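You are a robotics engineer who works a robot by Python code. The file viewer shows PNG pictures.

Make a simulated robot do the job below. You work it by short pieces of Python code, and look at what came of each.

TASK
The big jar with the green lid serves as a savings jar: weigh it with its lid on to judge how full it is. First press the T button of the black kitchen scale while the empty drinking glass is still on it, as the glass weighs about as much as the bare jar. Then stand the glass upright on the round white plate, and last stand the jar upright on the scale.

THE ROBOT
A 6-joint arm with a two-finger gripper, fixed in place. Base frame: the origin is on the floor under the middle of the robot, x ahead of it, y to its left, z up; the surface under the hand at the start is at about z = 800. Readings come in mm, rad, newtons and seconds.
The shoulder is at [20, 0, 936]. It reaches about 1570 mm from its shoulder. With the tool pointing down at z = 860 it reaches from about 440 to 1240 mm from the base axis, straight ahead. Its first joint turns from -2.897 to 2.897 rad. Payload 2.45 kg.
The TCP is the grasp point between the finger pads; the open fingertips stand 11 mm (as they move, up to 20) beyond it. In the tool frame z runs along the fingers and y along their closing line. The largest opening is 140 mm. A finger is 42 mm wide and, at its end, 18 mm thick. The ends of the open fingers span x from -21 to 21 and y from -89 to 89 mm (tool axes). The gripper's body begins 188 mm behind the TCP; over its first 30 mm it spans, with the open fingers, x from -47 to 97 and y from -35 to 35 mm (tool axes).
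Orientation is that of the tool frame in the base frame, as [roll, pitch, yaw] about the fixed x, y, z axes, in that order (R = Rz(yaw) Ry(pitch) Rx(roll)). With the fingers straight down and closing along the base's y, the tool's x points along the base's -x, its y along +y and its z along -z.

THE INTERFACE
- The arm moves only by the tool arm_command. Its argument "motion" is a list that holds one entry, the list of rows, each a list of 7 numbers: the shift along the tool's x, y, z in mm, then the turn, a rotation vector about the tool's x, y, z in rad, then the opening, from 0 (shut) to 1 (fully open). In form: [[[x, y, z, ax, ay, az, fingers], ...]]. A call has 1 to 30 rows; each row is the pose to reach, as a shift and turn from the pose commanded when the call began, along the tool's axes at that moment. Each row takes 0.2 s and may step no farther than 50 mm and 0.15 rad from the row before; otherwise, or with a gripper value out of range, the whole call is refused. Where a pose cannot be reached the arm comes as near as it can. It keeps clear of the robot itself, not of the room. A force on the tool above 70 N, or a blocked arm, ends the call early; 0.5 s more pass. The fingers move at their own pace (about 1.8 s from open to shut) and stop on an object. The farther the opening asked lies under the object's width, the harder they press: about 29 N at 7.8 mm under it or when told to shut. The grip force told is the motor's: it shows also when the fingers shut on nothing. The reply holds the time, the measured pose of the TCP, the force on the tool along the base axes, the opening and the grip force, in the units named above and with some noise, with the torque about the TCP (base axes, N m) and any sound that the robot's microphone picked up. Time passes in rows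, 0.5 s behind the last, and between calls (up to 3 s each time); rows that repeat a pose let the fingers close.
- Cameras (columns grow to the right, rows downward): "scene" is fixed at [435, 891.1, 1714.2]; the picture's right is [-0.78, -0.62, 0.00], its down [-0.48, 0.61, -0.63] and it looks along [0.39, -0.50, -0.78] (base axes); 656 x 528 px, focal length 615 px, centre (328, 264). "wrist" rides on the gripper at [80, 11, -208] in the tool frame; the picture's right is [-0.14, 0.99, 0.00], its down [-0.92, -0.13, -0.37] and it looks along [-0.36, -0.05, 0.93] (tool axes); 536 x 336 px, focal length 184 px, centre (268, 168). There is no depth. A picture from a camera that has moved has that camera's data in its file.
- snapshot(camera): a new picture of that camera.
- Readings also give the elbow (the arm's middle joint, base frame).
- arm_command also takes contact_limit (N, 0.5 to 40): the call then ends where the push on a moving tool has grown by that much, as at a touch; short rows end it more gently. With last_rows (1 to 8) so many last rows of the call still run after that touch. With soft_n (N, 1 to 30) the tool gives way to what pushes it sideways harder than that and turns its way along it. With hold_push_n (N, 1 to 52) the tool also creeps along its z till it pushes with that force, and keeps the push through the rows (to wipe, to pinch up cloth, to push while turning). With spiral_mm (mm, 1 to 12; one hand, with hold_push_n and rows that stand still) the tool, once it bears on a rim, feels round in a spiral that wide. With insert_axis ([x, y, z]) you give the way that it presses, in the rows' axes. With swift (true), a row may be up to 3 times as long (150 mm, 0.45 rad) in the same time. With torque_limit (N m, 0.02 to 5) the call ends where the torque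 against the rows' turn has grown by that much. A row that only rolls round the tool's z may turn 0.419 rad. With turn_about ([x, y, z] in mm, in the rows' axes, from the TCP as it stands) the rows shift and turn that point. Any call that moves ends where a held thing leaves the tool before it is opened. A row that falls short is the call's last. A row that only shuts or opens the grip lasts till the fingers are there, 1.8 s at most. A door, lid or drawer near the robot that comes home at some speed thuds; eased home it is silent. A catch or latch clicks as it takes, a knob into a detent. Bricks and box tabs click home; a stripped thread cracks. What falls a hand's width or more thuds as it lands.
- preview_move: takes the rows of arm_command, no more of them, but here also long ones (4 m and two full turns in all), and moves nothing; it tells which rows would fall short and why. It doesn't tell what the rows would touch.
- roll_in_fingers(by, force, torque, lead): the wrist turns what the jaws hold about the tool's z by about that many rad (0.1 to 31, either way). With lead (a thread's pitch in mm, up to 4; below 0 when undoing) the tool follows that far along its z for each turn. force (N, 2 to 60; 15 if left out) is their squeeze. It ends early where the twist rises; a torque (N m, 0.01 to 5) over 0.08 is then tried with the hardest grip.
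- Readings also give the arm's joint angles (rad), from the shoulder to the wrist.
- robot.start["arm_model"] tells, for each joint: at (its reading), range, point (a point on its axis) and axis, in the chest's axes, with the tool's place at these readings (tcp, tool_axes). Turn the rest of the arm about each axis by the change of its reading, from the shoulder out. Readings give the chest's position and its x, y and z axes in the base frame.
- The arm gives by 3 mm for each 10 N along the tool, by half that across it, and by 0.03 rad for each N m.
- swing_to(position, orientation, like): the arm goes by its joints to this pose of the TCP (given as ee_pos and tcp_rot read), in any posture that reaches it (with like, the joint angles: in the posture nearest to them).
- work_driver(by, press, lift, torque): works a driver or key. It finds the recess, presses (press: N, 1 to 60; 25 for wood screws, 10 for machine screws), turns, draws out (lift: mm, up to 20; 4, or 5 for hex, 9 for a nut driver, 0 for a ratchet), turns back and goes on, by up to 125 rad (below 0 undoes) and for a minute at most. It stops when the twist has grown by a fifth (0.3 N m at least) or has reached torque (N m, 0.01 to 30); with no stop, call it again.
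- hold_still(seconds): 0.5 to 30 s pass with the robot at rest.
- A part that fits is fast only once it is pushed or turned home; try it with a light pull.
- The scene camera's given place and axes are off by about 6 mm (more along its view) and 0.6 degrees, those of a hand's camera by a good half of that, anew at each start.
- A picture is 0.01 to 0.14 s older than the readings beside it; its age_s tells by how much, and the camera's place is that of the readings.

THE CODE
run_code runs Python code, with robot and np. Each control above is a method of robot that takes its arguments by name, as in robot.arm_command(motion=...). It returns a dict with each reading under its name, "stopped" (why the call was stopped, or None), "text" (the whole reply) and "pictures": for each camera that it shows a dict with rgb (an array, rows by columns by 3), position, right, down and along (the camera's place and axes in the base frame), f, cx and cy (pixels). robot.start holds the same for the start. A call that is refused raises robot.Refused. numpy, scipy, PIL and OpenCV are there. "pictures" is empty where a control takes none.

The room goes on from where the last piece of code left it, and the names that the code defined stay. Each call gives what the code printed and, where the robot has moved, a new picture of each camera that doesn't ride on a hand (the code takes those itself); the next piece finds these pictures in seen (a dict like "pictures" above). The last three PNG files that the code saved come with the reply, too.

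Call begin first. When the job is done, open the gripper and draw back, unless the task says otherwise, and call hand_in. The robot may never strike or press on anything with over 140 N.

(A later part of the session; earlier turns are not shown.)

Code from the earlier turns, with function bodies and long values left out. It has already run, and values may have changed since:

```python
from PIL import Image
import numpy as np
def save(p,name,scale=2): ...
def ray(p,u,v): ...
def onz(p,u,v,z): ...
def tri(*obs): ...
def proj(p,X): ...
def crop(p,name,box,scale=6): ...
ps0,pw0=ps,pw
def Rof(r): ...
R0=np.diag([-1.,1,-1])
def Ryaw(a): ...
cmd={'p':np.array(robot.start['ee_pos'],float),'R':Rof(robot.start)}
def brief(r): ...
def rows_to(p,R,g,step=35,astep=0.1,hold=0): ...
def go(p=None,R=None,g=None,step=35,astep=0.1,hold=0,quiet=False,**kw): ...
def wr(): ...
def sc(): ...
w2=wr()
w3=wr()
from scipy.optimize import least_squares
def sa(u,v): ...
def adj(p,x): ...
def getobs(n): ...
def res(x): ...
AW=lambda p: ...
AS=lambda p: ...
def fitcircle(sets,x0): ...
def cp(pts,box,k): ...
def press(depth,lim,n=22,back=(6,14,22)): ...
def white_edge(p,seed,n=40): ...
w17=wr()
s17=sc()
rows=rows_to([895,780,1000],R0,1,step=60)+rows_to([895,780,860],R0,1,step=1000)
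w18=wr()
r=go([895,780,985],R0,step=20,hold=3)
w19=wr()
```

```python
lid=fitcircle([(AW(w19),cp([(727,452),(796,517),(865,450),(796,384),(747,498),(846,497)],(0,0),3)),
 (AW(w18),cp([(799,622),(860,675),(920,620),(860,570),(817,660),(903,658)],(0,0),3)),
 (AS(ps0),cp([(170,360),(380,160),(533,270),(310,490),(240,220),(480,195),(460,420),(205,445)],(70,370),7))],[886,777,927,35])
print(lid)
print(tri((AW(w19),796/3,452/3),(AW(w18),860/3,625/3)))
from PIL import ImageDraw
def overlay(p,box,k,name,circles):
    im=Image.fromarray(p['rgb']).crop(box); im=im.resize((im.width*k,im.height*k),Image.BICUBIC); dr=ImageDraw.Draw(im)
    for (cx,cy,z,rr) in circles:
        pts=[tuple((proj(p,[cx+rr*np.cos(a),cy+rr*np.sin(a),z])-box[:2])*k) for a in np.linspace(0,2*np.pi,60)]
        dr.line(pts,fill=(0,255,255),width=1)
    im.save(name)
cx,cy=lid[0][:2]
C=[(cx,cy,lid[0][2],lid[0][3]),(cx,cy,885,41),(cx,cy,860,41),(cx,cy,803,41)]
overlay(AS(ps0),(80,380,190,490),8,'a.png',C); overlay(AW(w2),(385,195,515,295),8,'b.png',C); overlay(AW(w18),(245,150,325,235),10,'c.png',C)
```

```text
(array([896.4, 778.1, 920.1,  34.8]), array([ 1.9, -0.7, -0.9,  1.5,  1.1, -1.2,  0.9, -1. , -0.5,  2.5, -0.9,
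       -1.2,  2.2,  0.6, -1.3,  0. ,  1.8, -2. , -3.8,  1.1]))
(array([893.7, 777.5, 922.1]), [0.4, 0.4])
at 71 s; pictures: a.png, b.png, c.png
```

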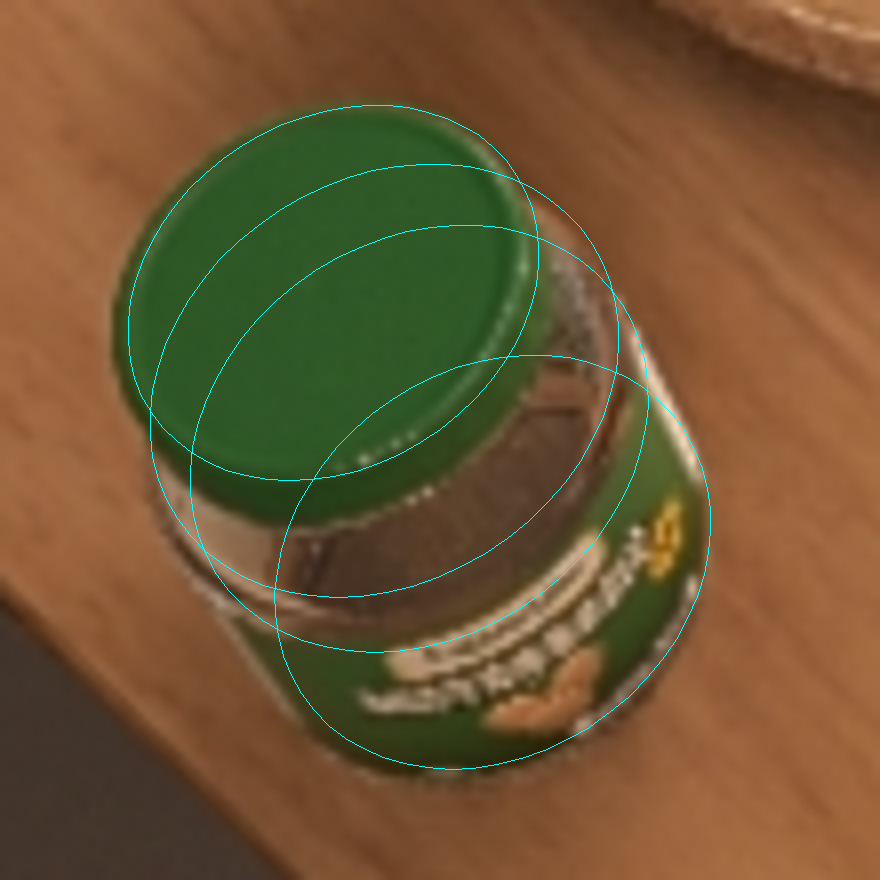

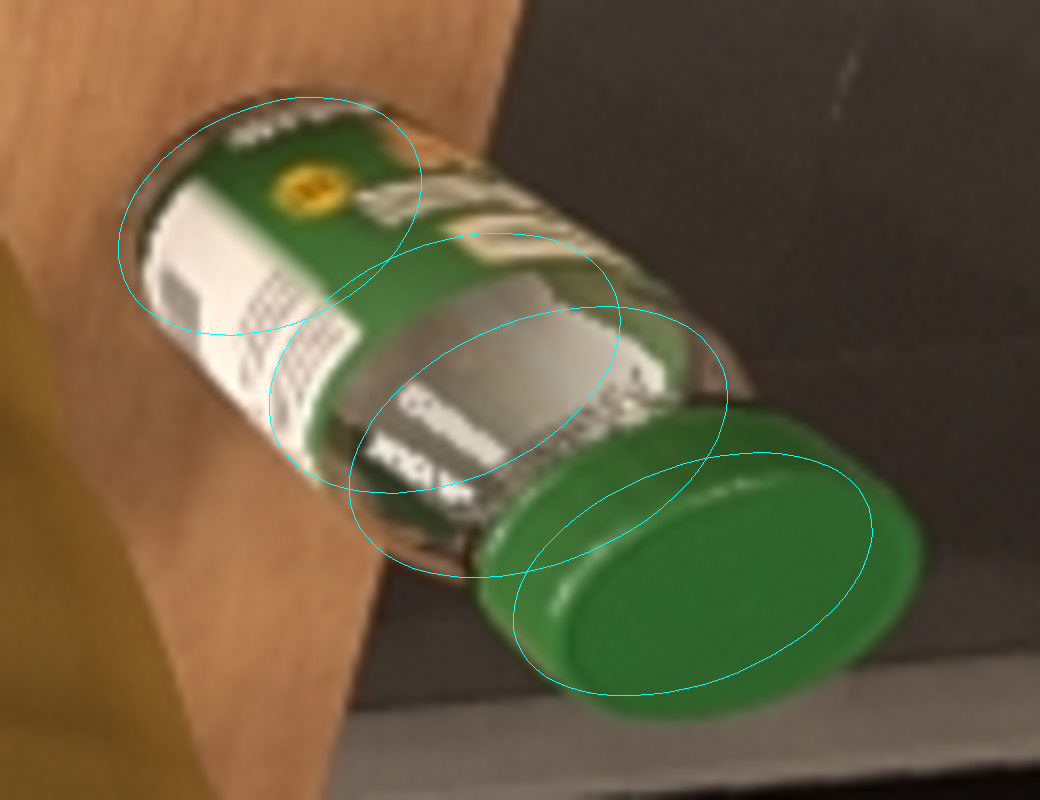

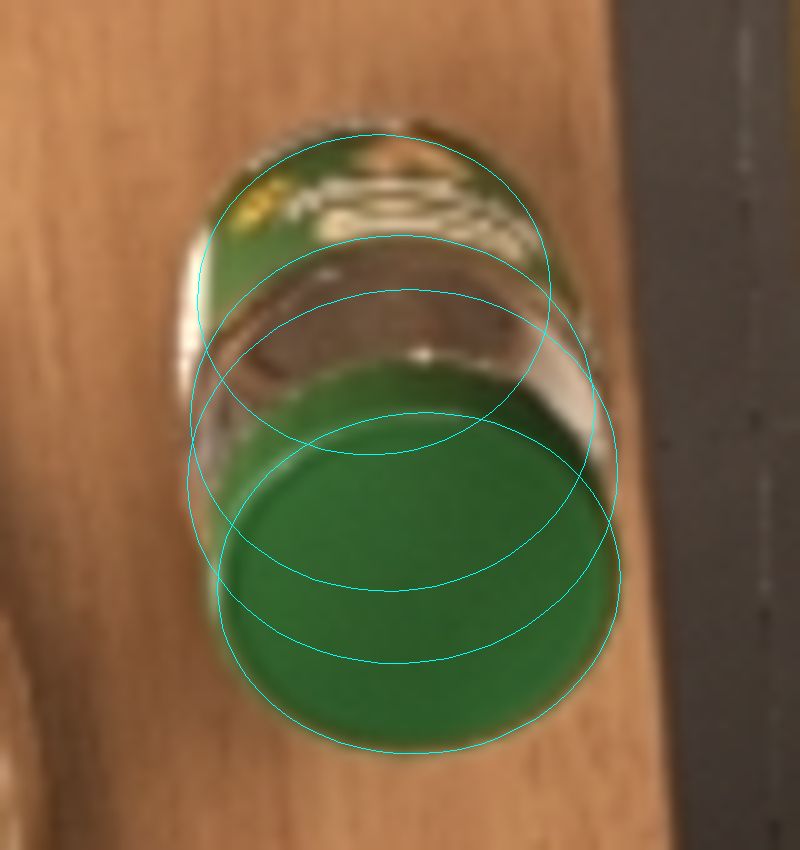

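```python
r=go([893.5,777,960],R0,step=15,hold=1)
r=go([893.5,777,862],R0,step=10,hold=2,contact_limit=6)
w20=wr(); s20=sc(); crop(w20,'w1.png',(170,90,370,270),5); crop(s20,'a.png',(30,330,220,500),5)
```

```text
t 72.3 pos [894.1, 776.8, 960.5] rot [-3.14, -0.001, 3.14] F [0.0, -0.1, -0.6] T [0.0, -0.03, 0.02] w 139.5 gf 0.1 stop None
t 76.8 pos [893.9, 776.9, 862.6] rot [-3.14, -0.001, 3.14] F [-0.5, -0.5, 0.0] T [-0.01, 0.03, 0.02] w 139.5 gf 0.0 stop None
    mean force: [0.05, 0.1, 0.11]
at 77 s; pictures: scene, w1.png, a.png
```

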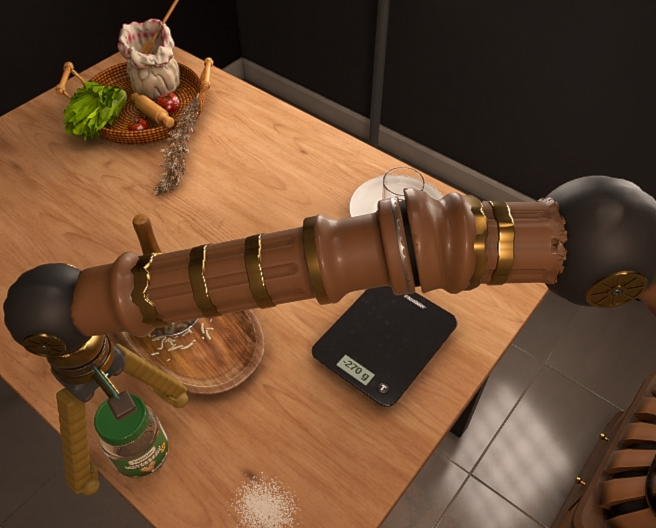

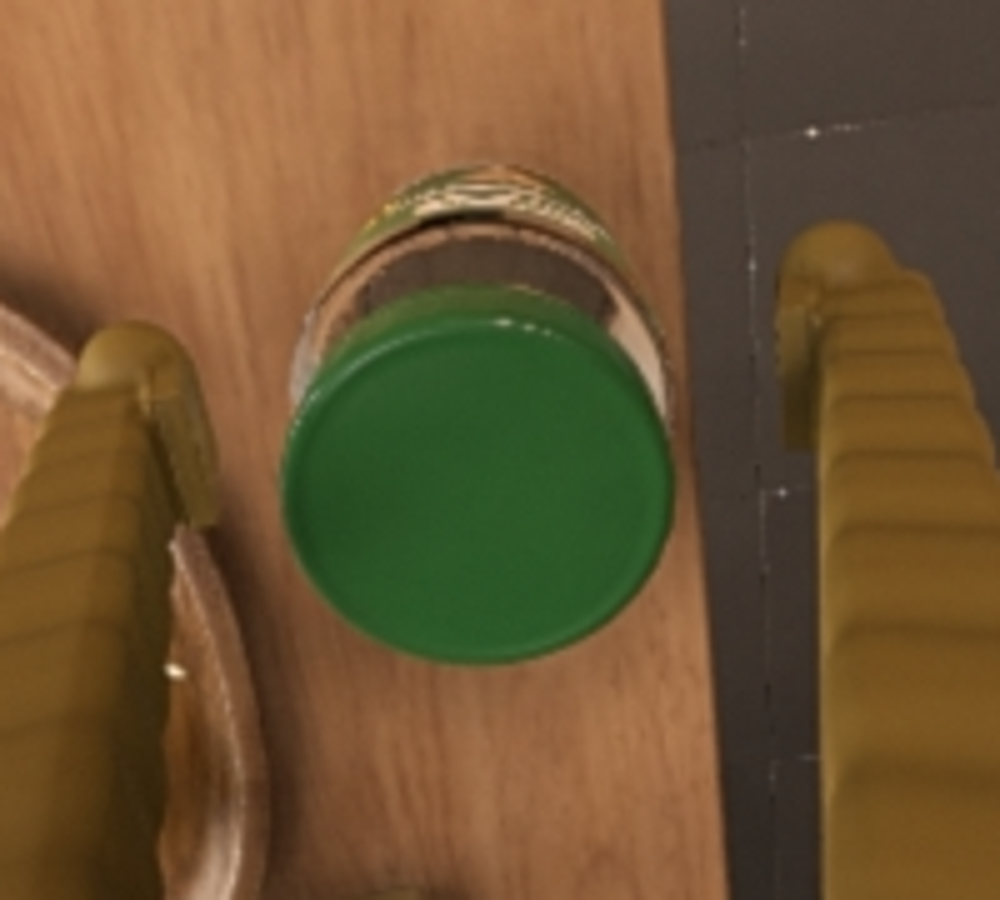

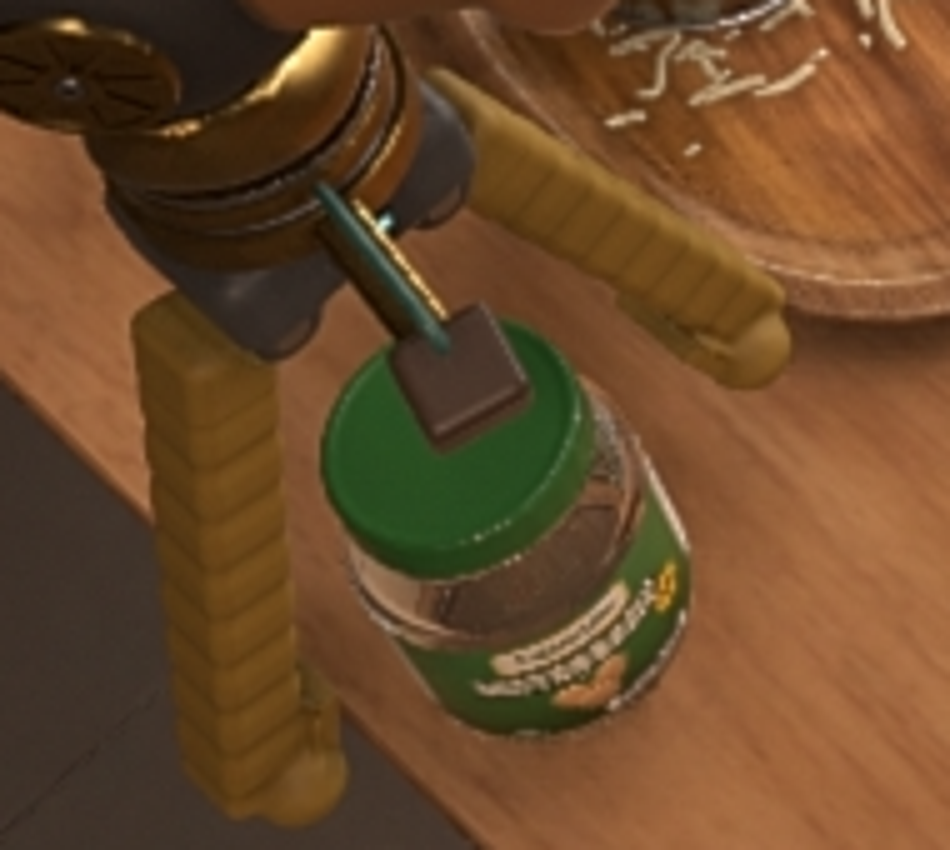

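```python
pts=cp([(282,490),(480,664),(675,480),(480,312),(335,610),(620,610),(335,365),(620,360)],(170,90),5)
P=np.array([onz(AW(w20),u,v,924) for u,v in pts]); c=least_squares(lambda x:np.hypot(P[:,0]-x[0],P[:,1]-x[1])-x[2],[890,777,35]).x; print(c)
print(fitcircle([(AW(w20),pts),(AW(w19),cp([(727,452),(796,517),(865,450),(796,384),(747,498),(846,497)],(0,0),3)),(AW(w18),cp([(799,622),(860,675),(920,620),(860,570),(817,660),(903,658)],(0,0),3))],[890,777,925,35]))
r=go(g=102/140,hold=3)
w21=wr(); s21=sc(); crop(w21,'w1.png',(170,90,370,270),5); crop(s21,'a.png',(30,330,220,500),5)
```

```text
[893.6095648  777.30352727  35.67056684]
(array([894. , 777.3, 922.2,  35.4]), array([ 0.4,  1.4,  0.3, -0. ,  1.5,  0.7,  0.3,  0.9, -0.2,  0.1, -0.6,
       -1. ,  0.5, -0.1, -1. , -0.9, -0.5,  0.7, -1.8, -0.8]))
t 78.6 pos [893.9, 777.1, 862.1] rot [-3.14, -0.001, 3.14] F [-0.8, 0.2, -0.6] T [-0.04, 0.02, -0.02] w 101.7 gf 0.1 stop None
    mean force: [-0.1, 0.0, -0.07]
at 79 s; pictures: scene, w1.png, a.png
```

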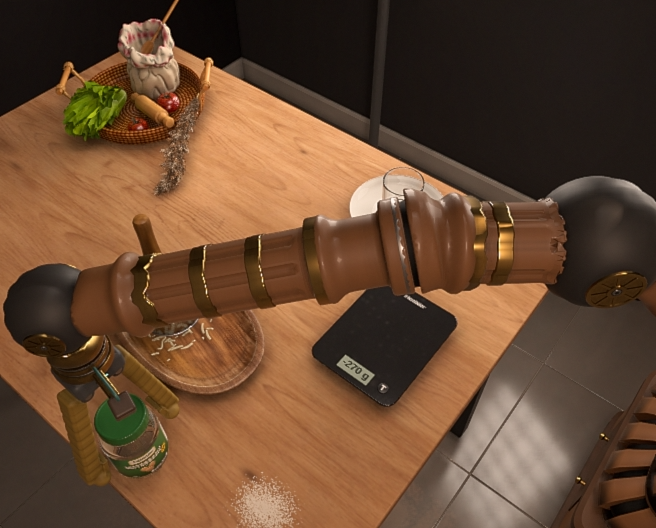

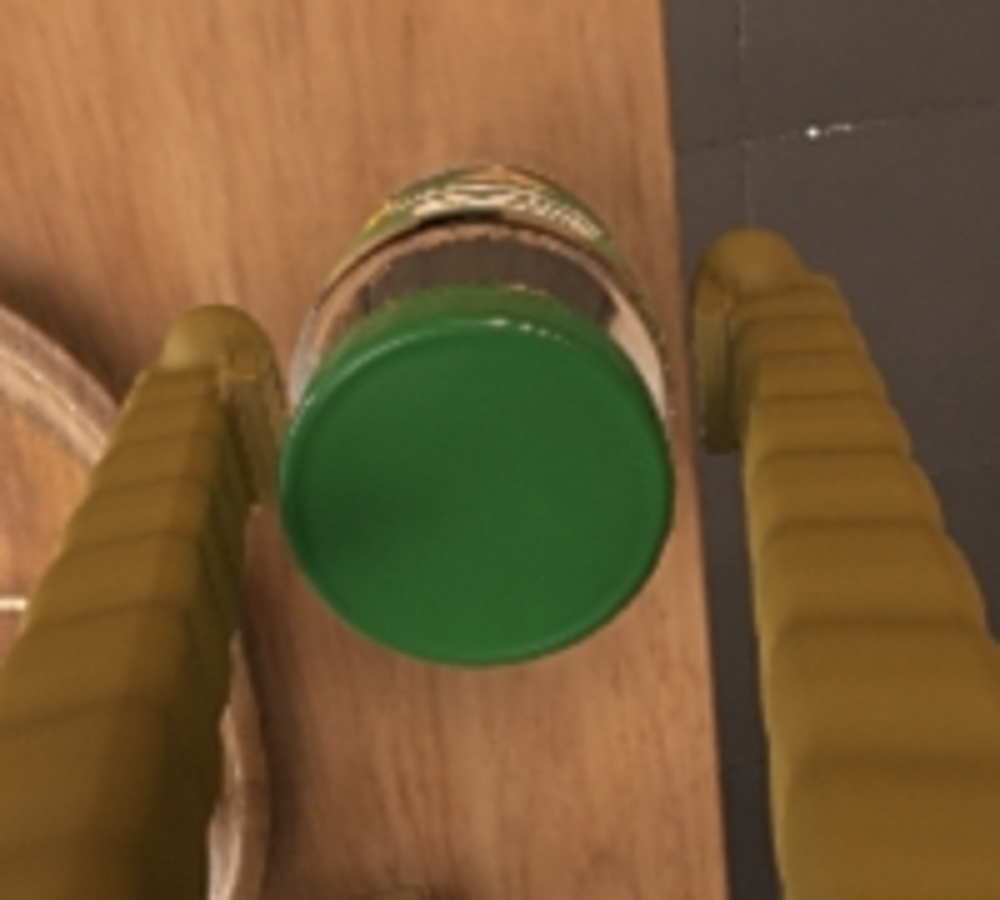

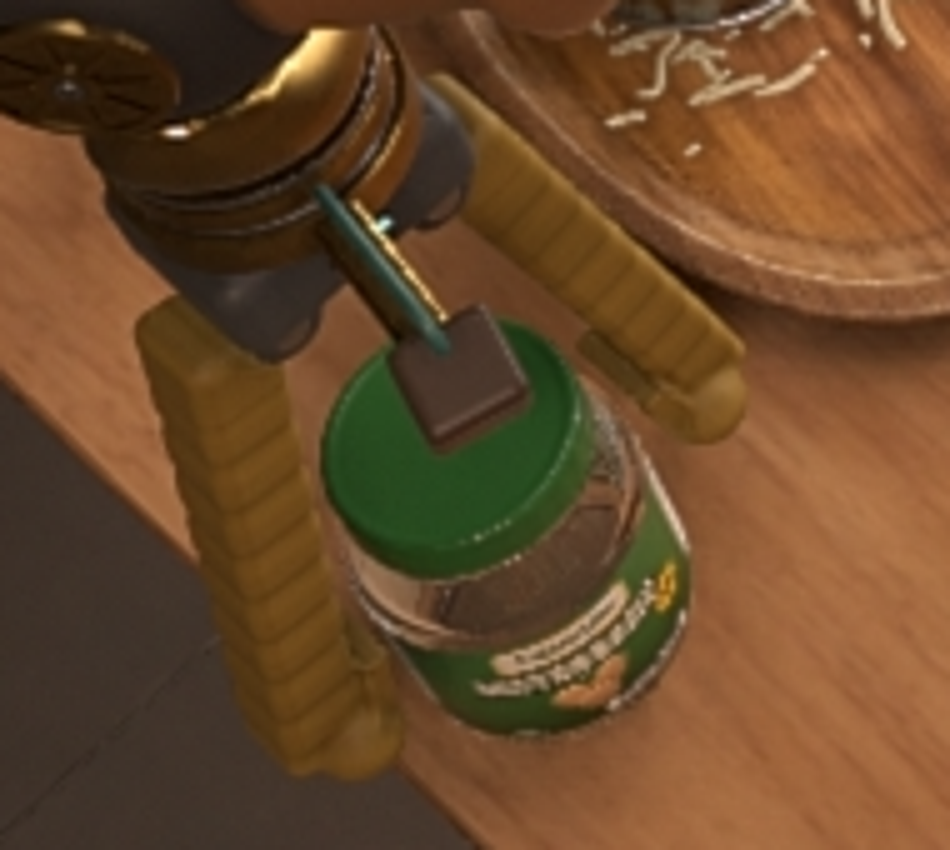

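```python
r=go(g=68/140,hold=5)
w22=wr()
r=go(cmd['p']+[0,0,12],step=3,hold=5)
w23=wr(); s23=sc(); crop(w22,'w0.png',(170,90,370,270),5); crop(w23,'w1.png',(170,90,370,270),5); crop(s23,'a.png',(30,330,220,500),5)
```

```text
t 80.8 pos [894.2, 776.9, 862.8] rot [-3.14, -0.001, 3.14] F [1.7, -1.0, 0.4] T [0.04, 0.0, -0.01] w 88.2 gf 28.9 stop None
    mean force: [0.25, -0.9, 0.45]
t 82.7 pos [893.1, 777.7, 875.1] rot [-3.14, -0.001, 3.14] F [-0.9, -0.3, -4.0] T [-0.01, 0.01, -0.01] w 87.8 gf 28.5 stop None
    mean force: [0.09, 0.0, -4.81]
at 83 s; pictures: scene, w0.png, w1.png, a.png
```

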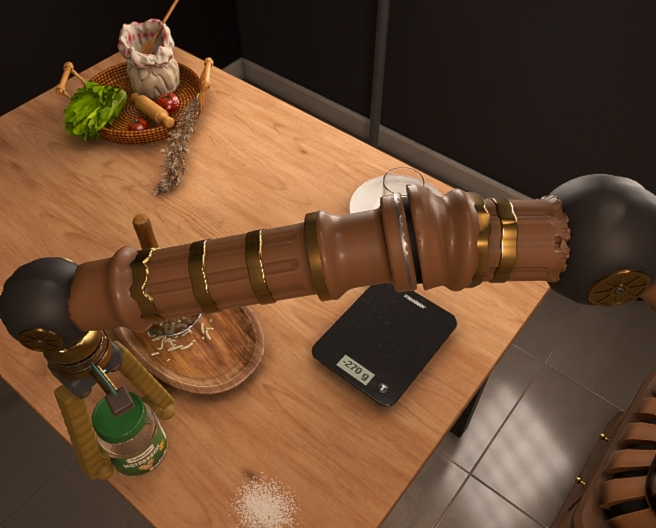

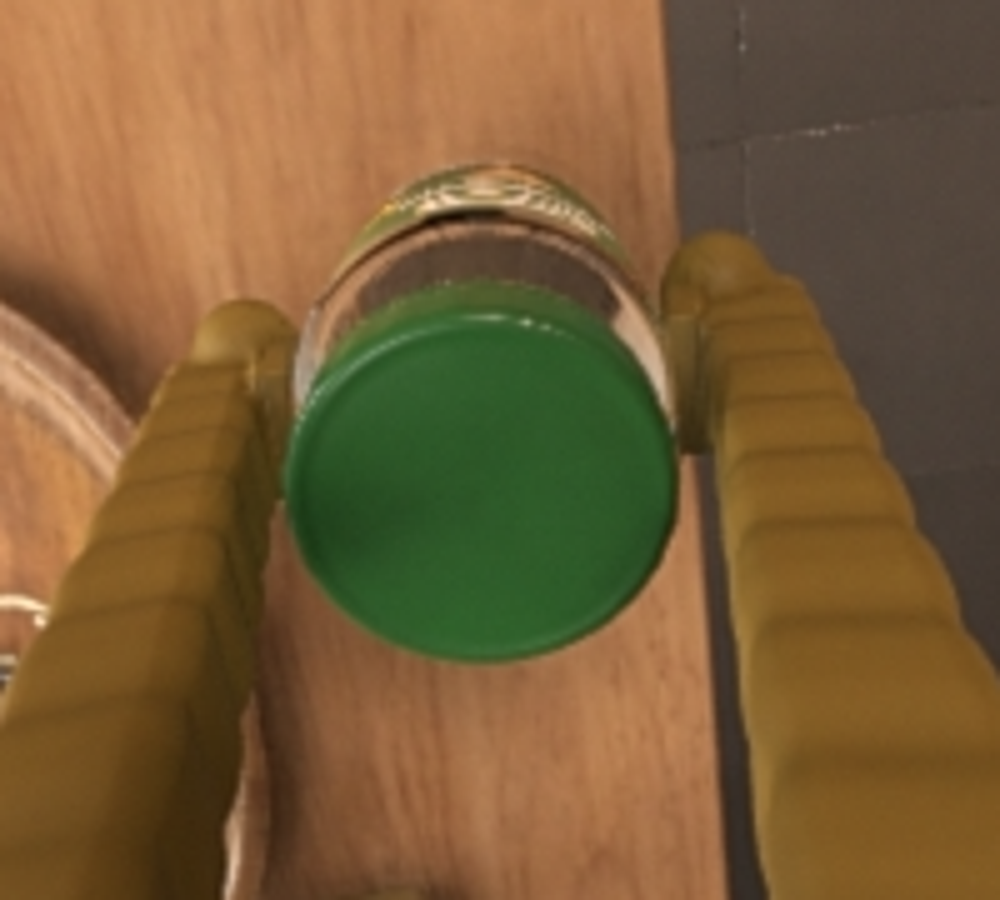

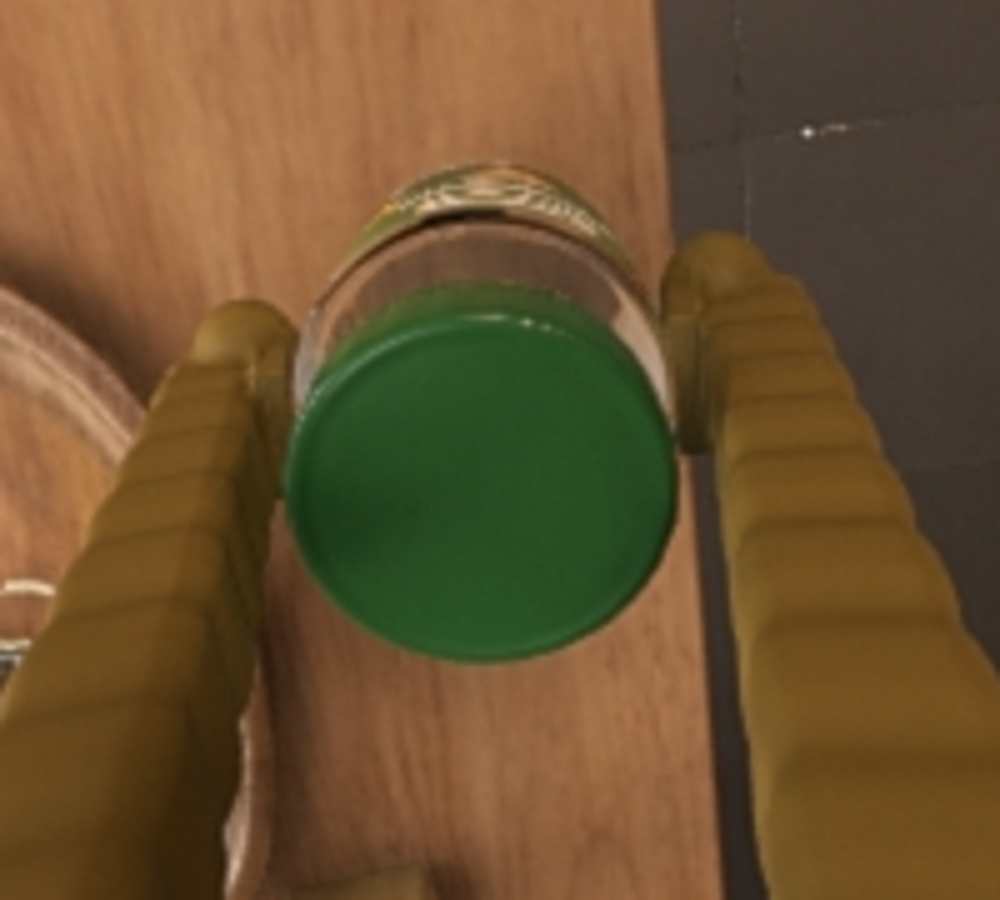

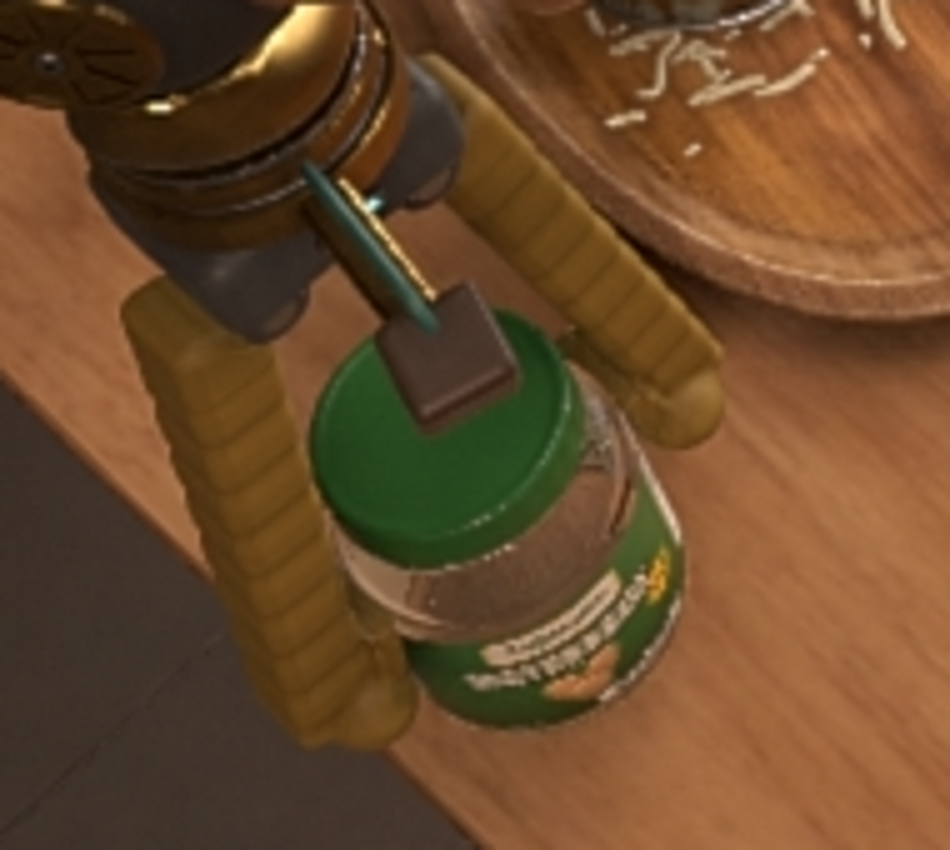

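```python
r=go([893.5,777,950],step=12)
r=go([760,670,950],step=18)
r=go([720,367,945],step=20,hold=2)
r=go([720,367,905],step=10,hold=3)
w24=wr(); s24=sc(); save(w24,'w1.png',3); crop(s24,'a.png',(300,240,470,420),5)
```

```text
t 84.5 pos [893.1, 776.4, 950.0] rot [-3.14, -0.003, 3.14] F [-1.1, 0.0, -4.7] T [0.0, -0.05, -0.02] w 87.8 gf 28.8 stop None
t 86.9 pos [760.5, 671.2, 950.4] rot [3.14, 0.001, 3.139] F [0.5, 0.4, -3.9] T [0.01, 0.0, 0.01] w 87.8 gf 29.0 stop None
t 90.6 pos [717.6, 367.4, 944.0] rot [3.14, -0.001, 3.14] F [0.0, 0.6, -3.2] T [0.0, 0.0, -0.03] w 87.8 gf 29.6 stop None
    mean force: [-0.07, -0.84, -4.5]
t 92.3 pos [719.2, 367.5, 903.3] rot [3.14, -0.001, 3.139] F [0.3, 1.2, -5.1] T [-0.01, 0.01, -0.02] w 87.8 gf 28.6 stop None
    mean force: [-0.3, -0.2, -4.32]
at 92 s; pictures: scene, w1.png, a.png
```

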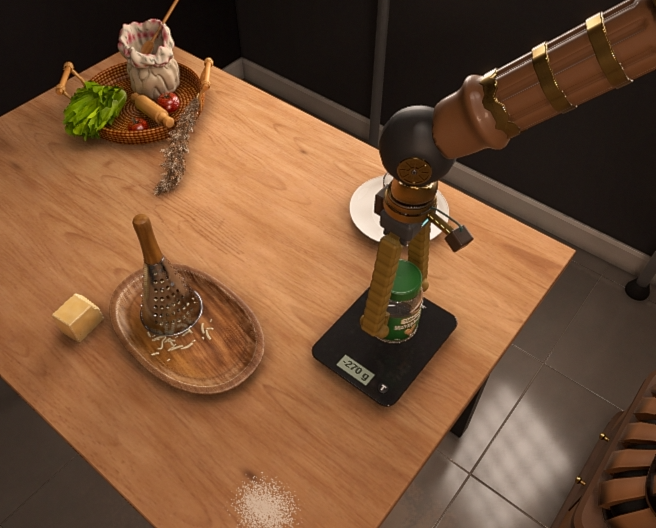

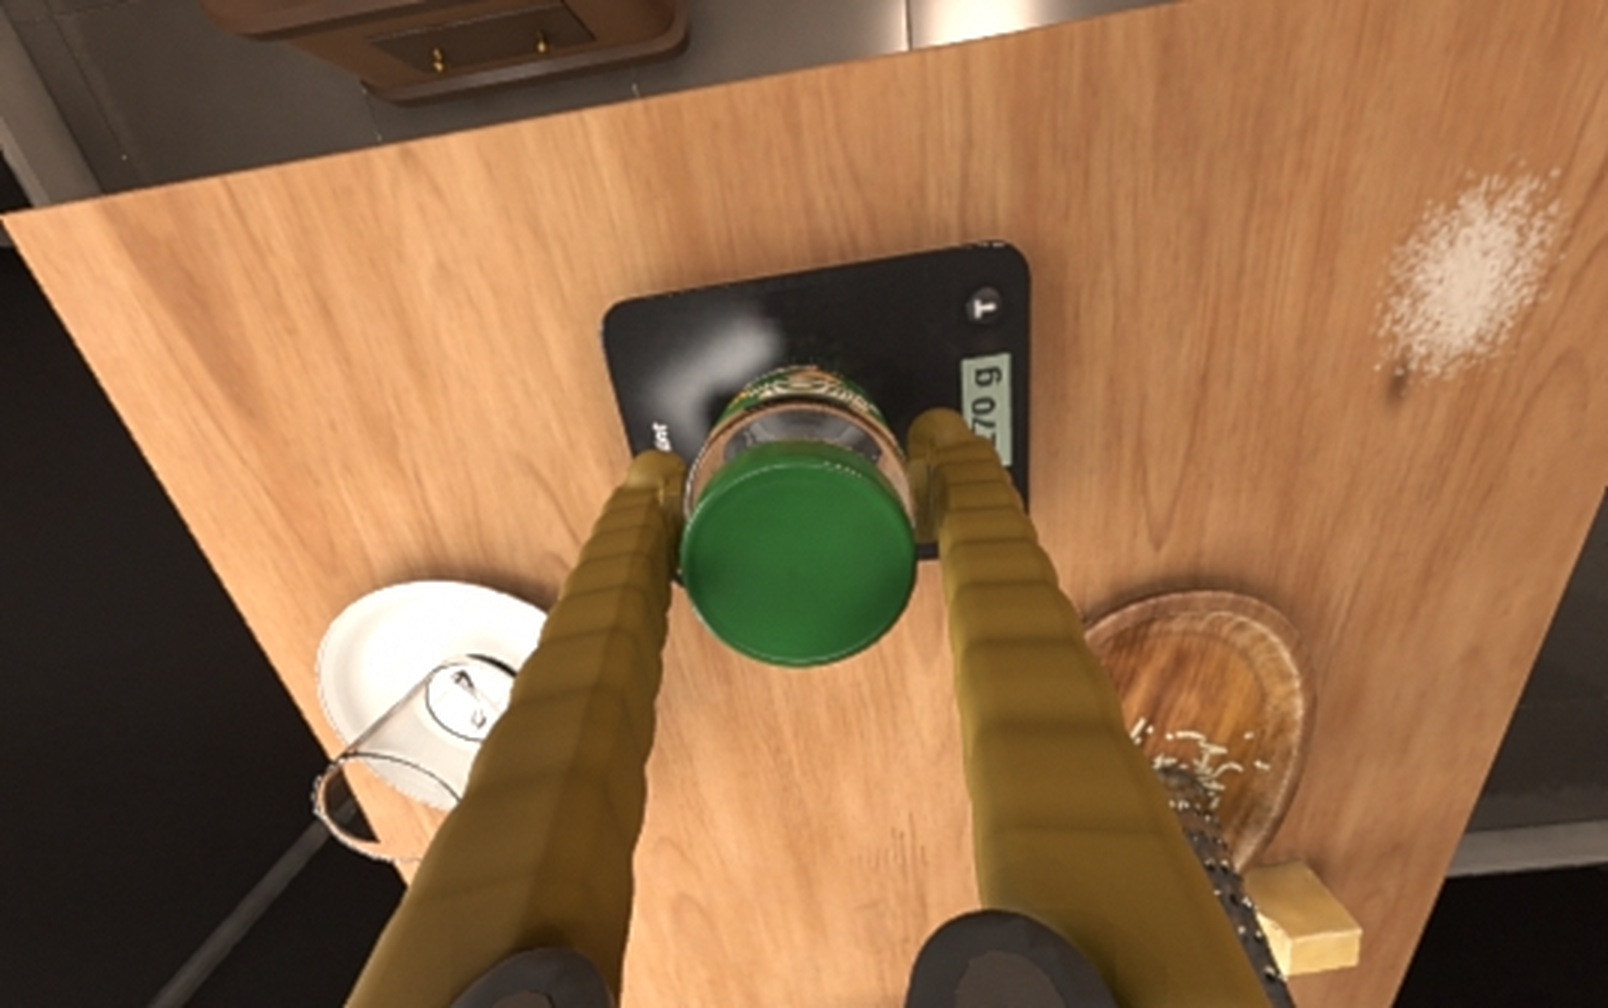

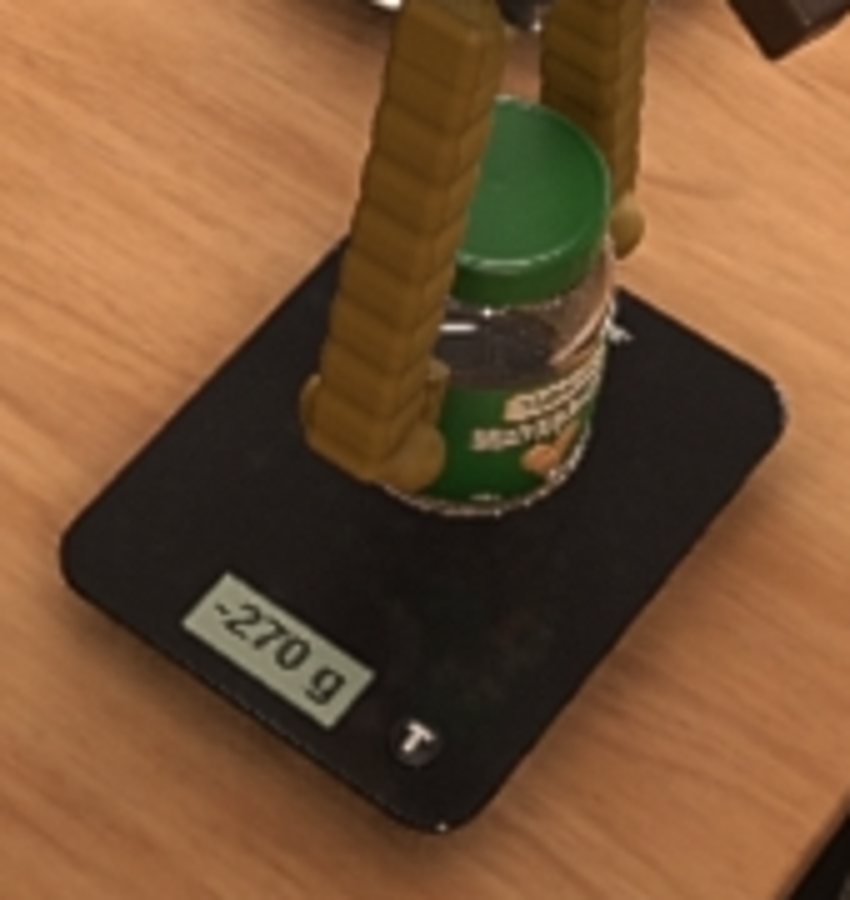

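```python
r=go([720,367,870],step=1.3,contact_limit=3.5)
r=robot.hold_still(seconds=0.7); brief(r)
if r['mean force'][2]<-1:
    for i in range(5):
        r=go(cmd['p']+[0,0,-0.7],hold=4)
        if r['mean force'][2]>-1: break
s25=sc(); crop(s25,'a.png',(300,240,470,420),5)
```

```text
t 97.1 pos [719.9, 365.8, 881.5] rot [3.14, -0.001, 3.139] F [0.8, -0.3, -4.3] T [-0.01, -0.01, 0.01] w 87.8 gf 28.8 stop stopped in row 21: the force on the tool changed by as much as was asked; the commanded pose now lies on the row's line, as far along as the tool got
    stopped in row 21: the force on the tool changed by as much as was asked; the commanded pose now lies on the row's line, as far along as the tool got
t 97.8 pos [720.0, 365.8, 881.7] rot [3.14, -0.001, 3.139] F [-0.2, 0.3, -4.3] T [0.01, 0.05, 0.01] w 87.8 gf 28.7 stop None
    mean force: [-0.21, -0.44, -4.8]
t 98.8 pos [720.1, 365.9, 881.4] rot [3.141, -0.004, 3.14] F [-0.5, -0.1, -2.1] T [-0.05, 0.07, 0.04] w 87.8 gf 29.3 stop None
    mean force: [-0.03, -0.05, -2.38]
t 99.9 pos [720.2, 365.9, 881.4] rot [3.141, -0.004, 3.14] F [0.7, -0.1, 0.8] T [0.0, 0.09, 0.02] w 87.8 gf 28.9 stop None
    mean force: [-0.56, -0.57, 0.6]
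at 100 s; pictures: scene, a.png
```

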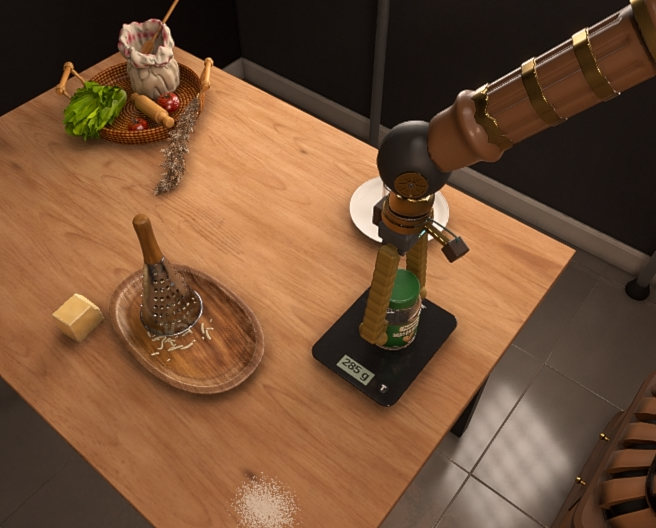

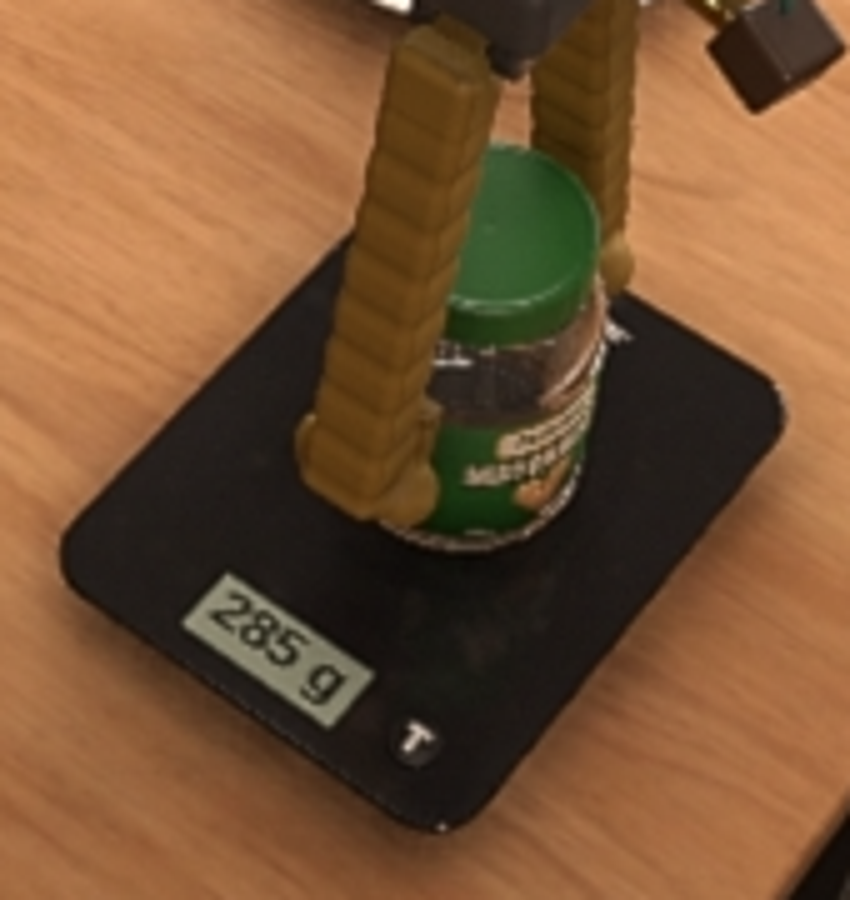

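```python
r=go(g=100/140,hold=2)
r=go(g=1,hold=2)
r=go(cmd['p']+[0,0,170],step=20)
r=go([600,300,1100],R0,step=25,hold=2)
r=robot.hold_still(seconds=3); brief(r)
wf=wr(); sf=sc(); save(sf,'s.png',2); save(wf,'w.png',3)
Image.fromarray(np.clip(np.abs(sf['rgb'].astype(int)-ps0['rgb'])*3,0,255).astype(np.uint8)).save('d.png')
```

```text
t 101.5 pos [720.2, 366.0, 881.1] rot [3.141, -0.002, 3.14] F [-0.5, -0.5, 0.3] T [-0.02, 0.01, -0.03] w 99.6 gf 0.1 stop None
    mean force: [0.09, 0.18, -0.35]
t 103.1 pos [720.3, 366.1, 881.8] rot [3.141, -0.002, 3.14] F [0.0, 0.3, 0.4] T [0.02, 0.01, 0.04] w 139.4 gf 0.0 stop None
    mean force: [0.04, -0.12, -0.07]
t 105.4 pos [720.2, 368.4, 1047.8] rot [3.141, 0.002, 3.14] F [-0.8, -0.7, -0.4] T [0.0, 0.0, 0.0] w 139.4 gf 0.1 stop None
t 107.1 pos [598.5, 302.2, 1098.5] rot [3.139, 0.004, 3.14] F [0.1, 0.1, 0.3] T [0.02, -0.01, -0.02] w 139.4 gf 0.1 stop None
    mean force: [-0.53, -0.32, -0.24]
t 110.1 pos [598.8, 302.4, 1098.6] rot [3.141, 0.0, 3.14] F [0.2, 0.1, -0.2] T [-0.03, -0.03, 0.0] w 139.4 gf 0.1 stop None
    mean force: [0.08, -0.03, -0.04]
at 110 s; pictures: scene, s.png, w.png, d.png
```

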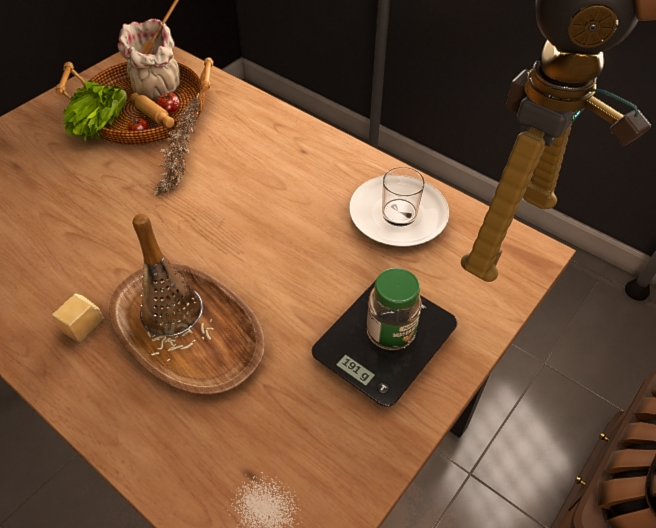

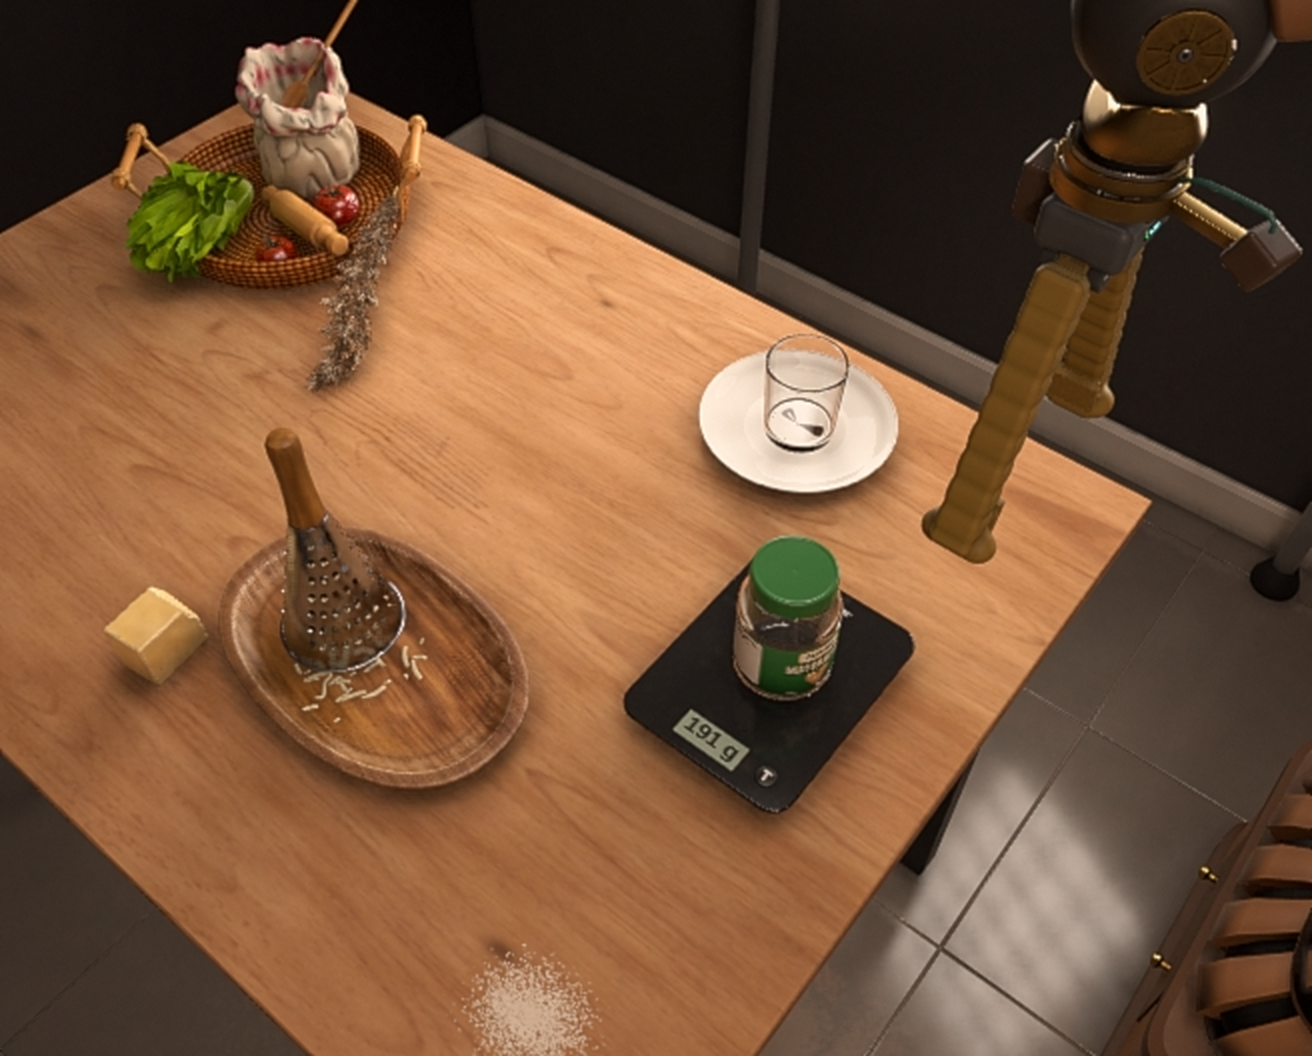

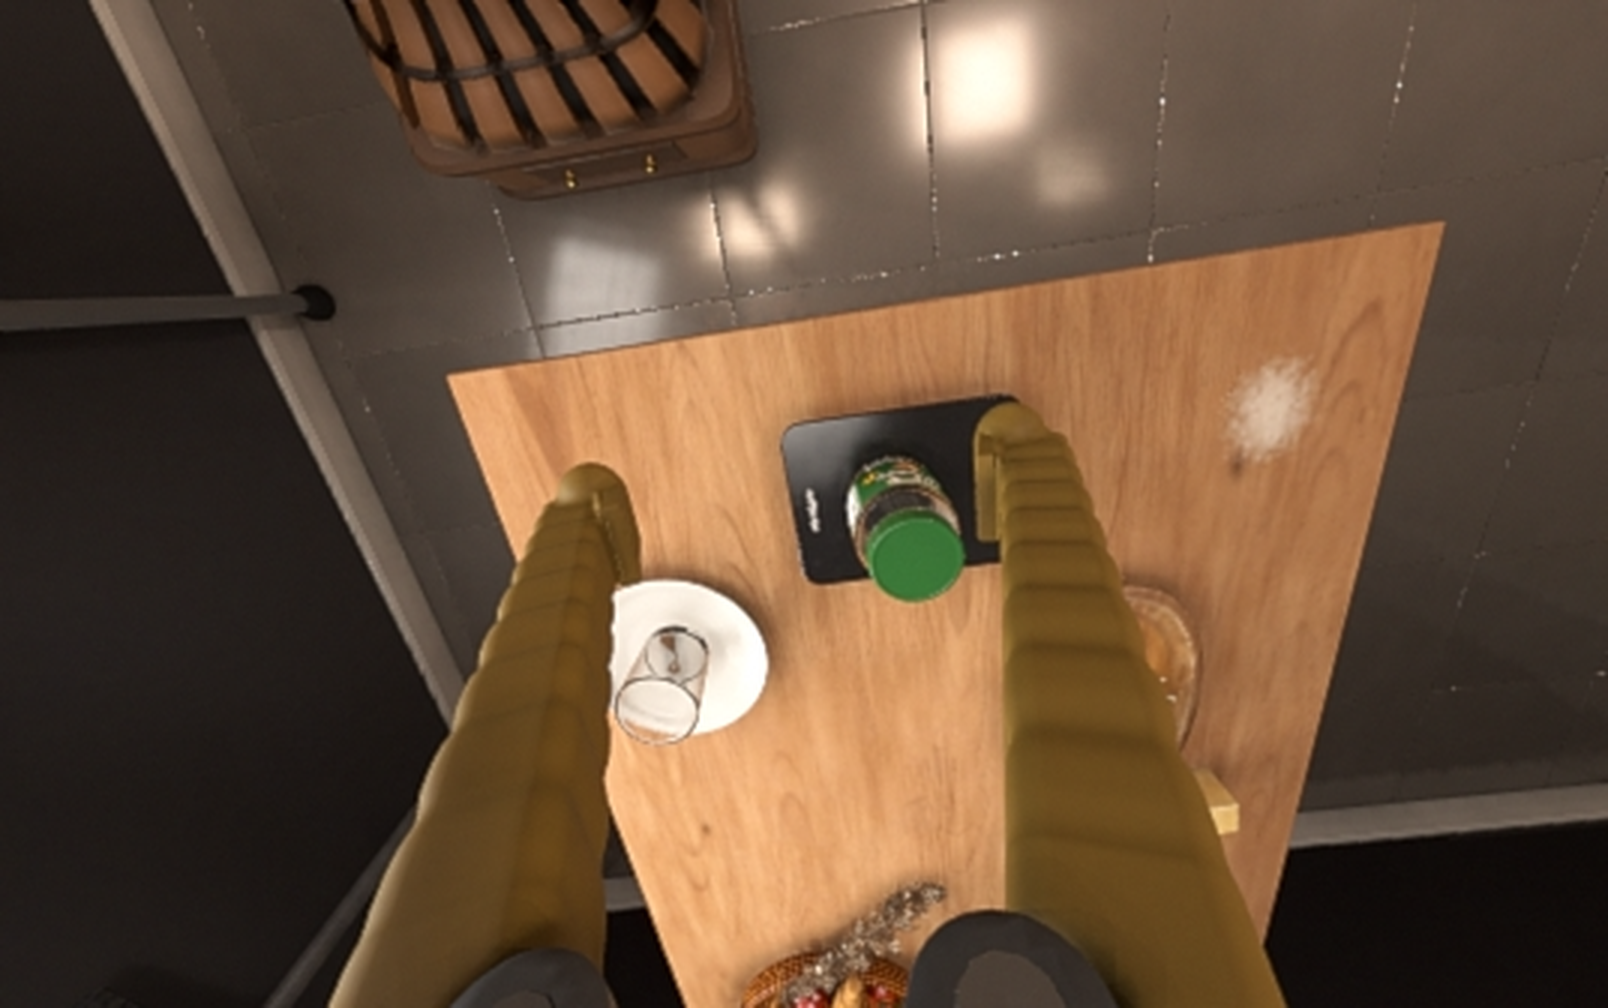

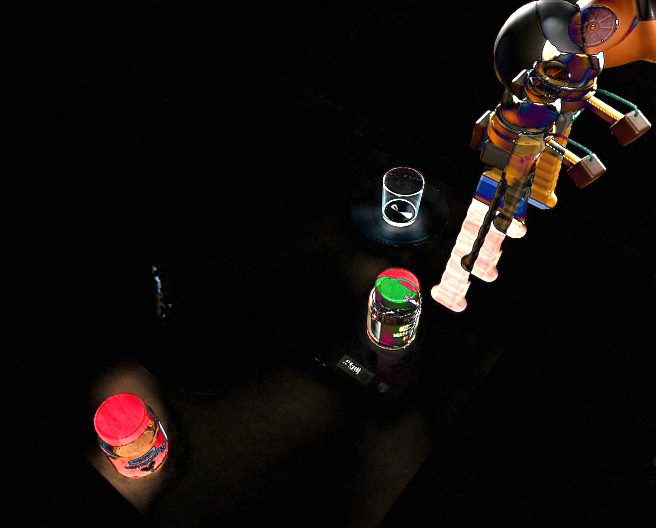

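Request:
hand_in()

```text
Handed in.
```

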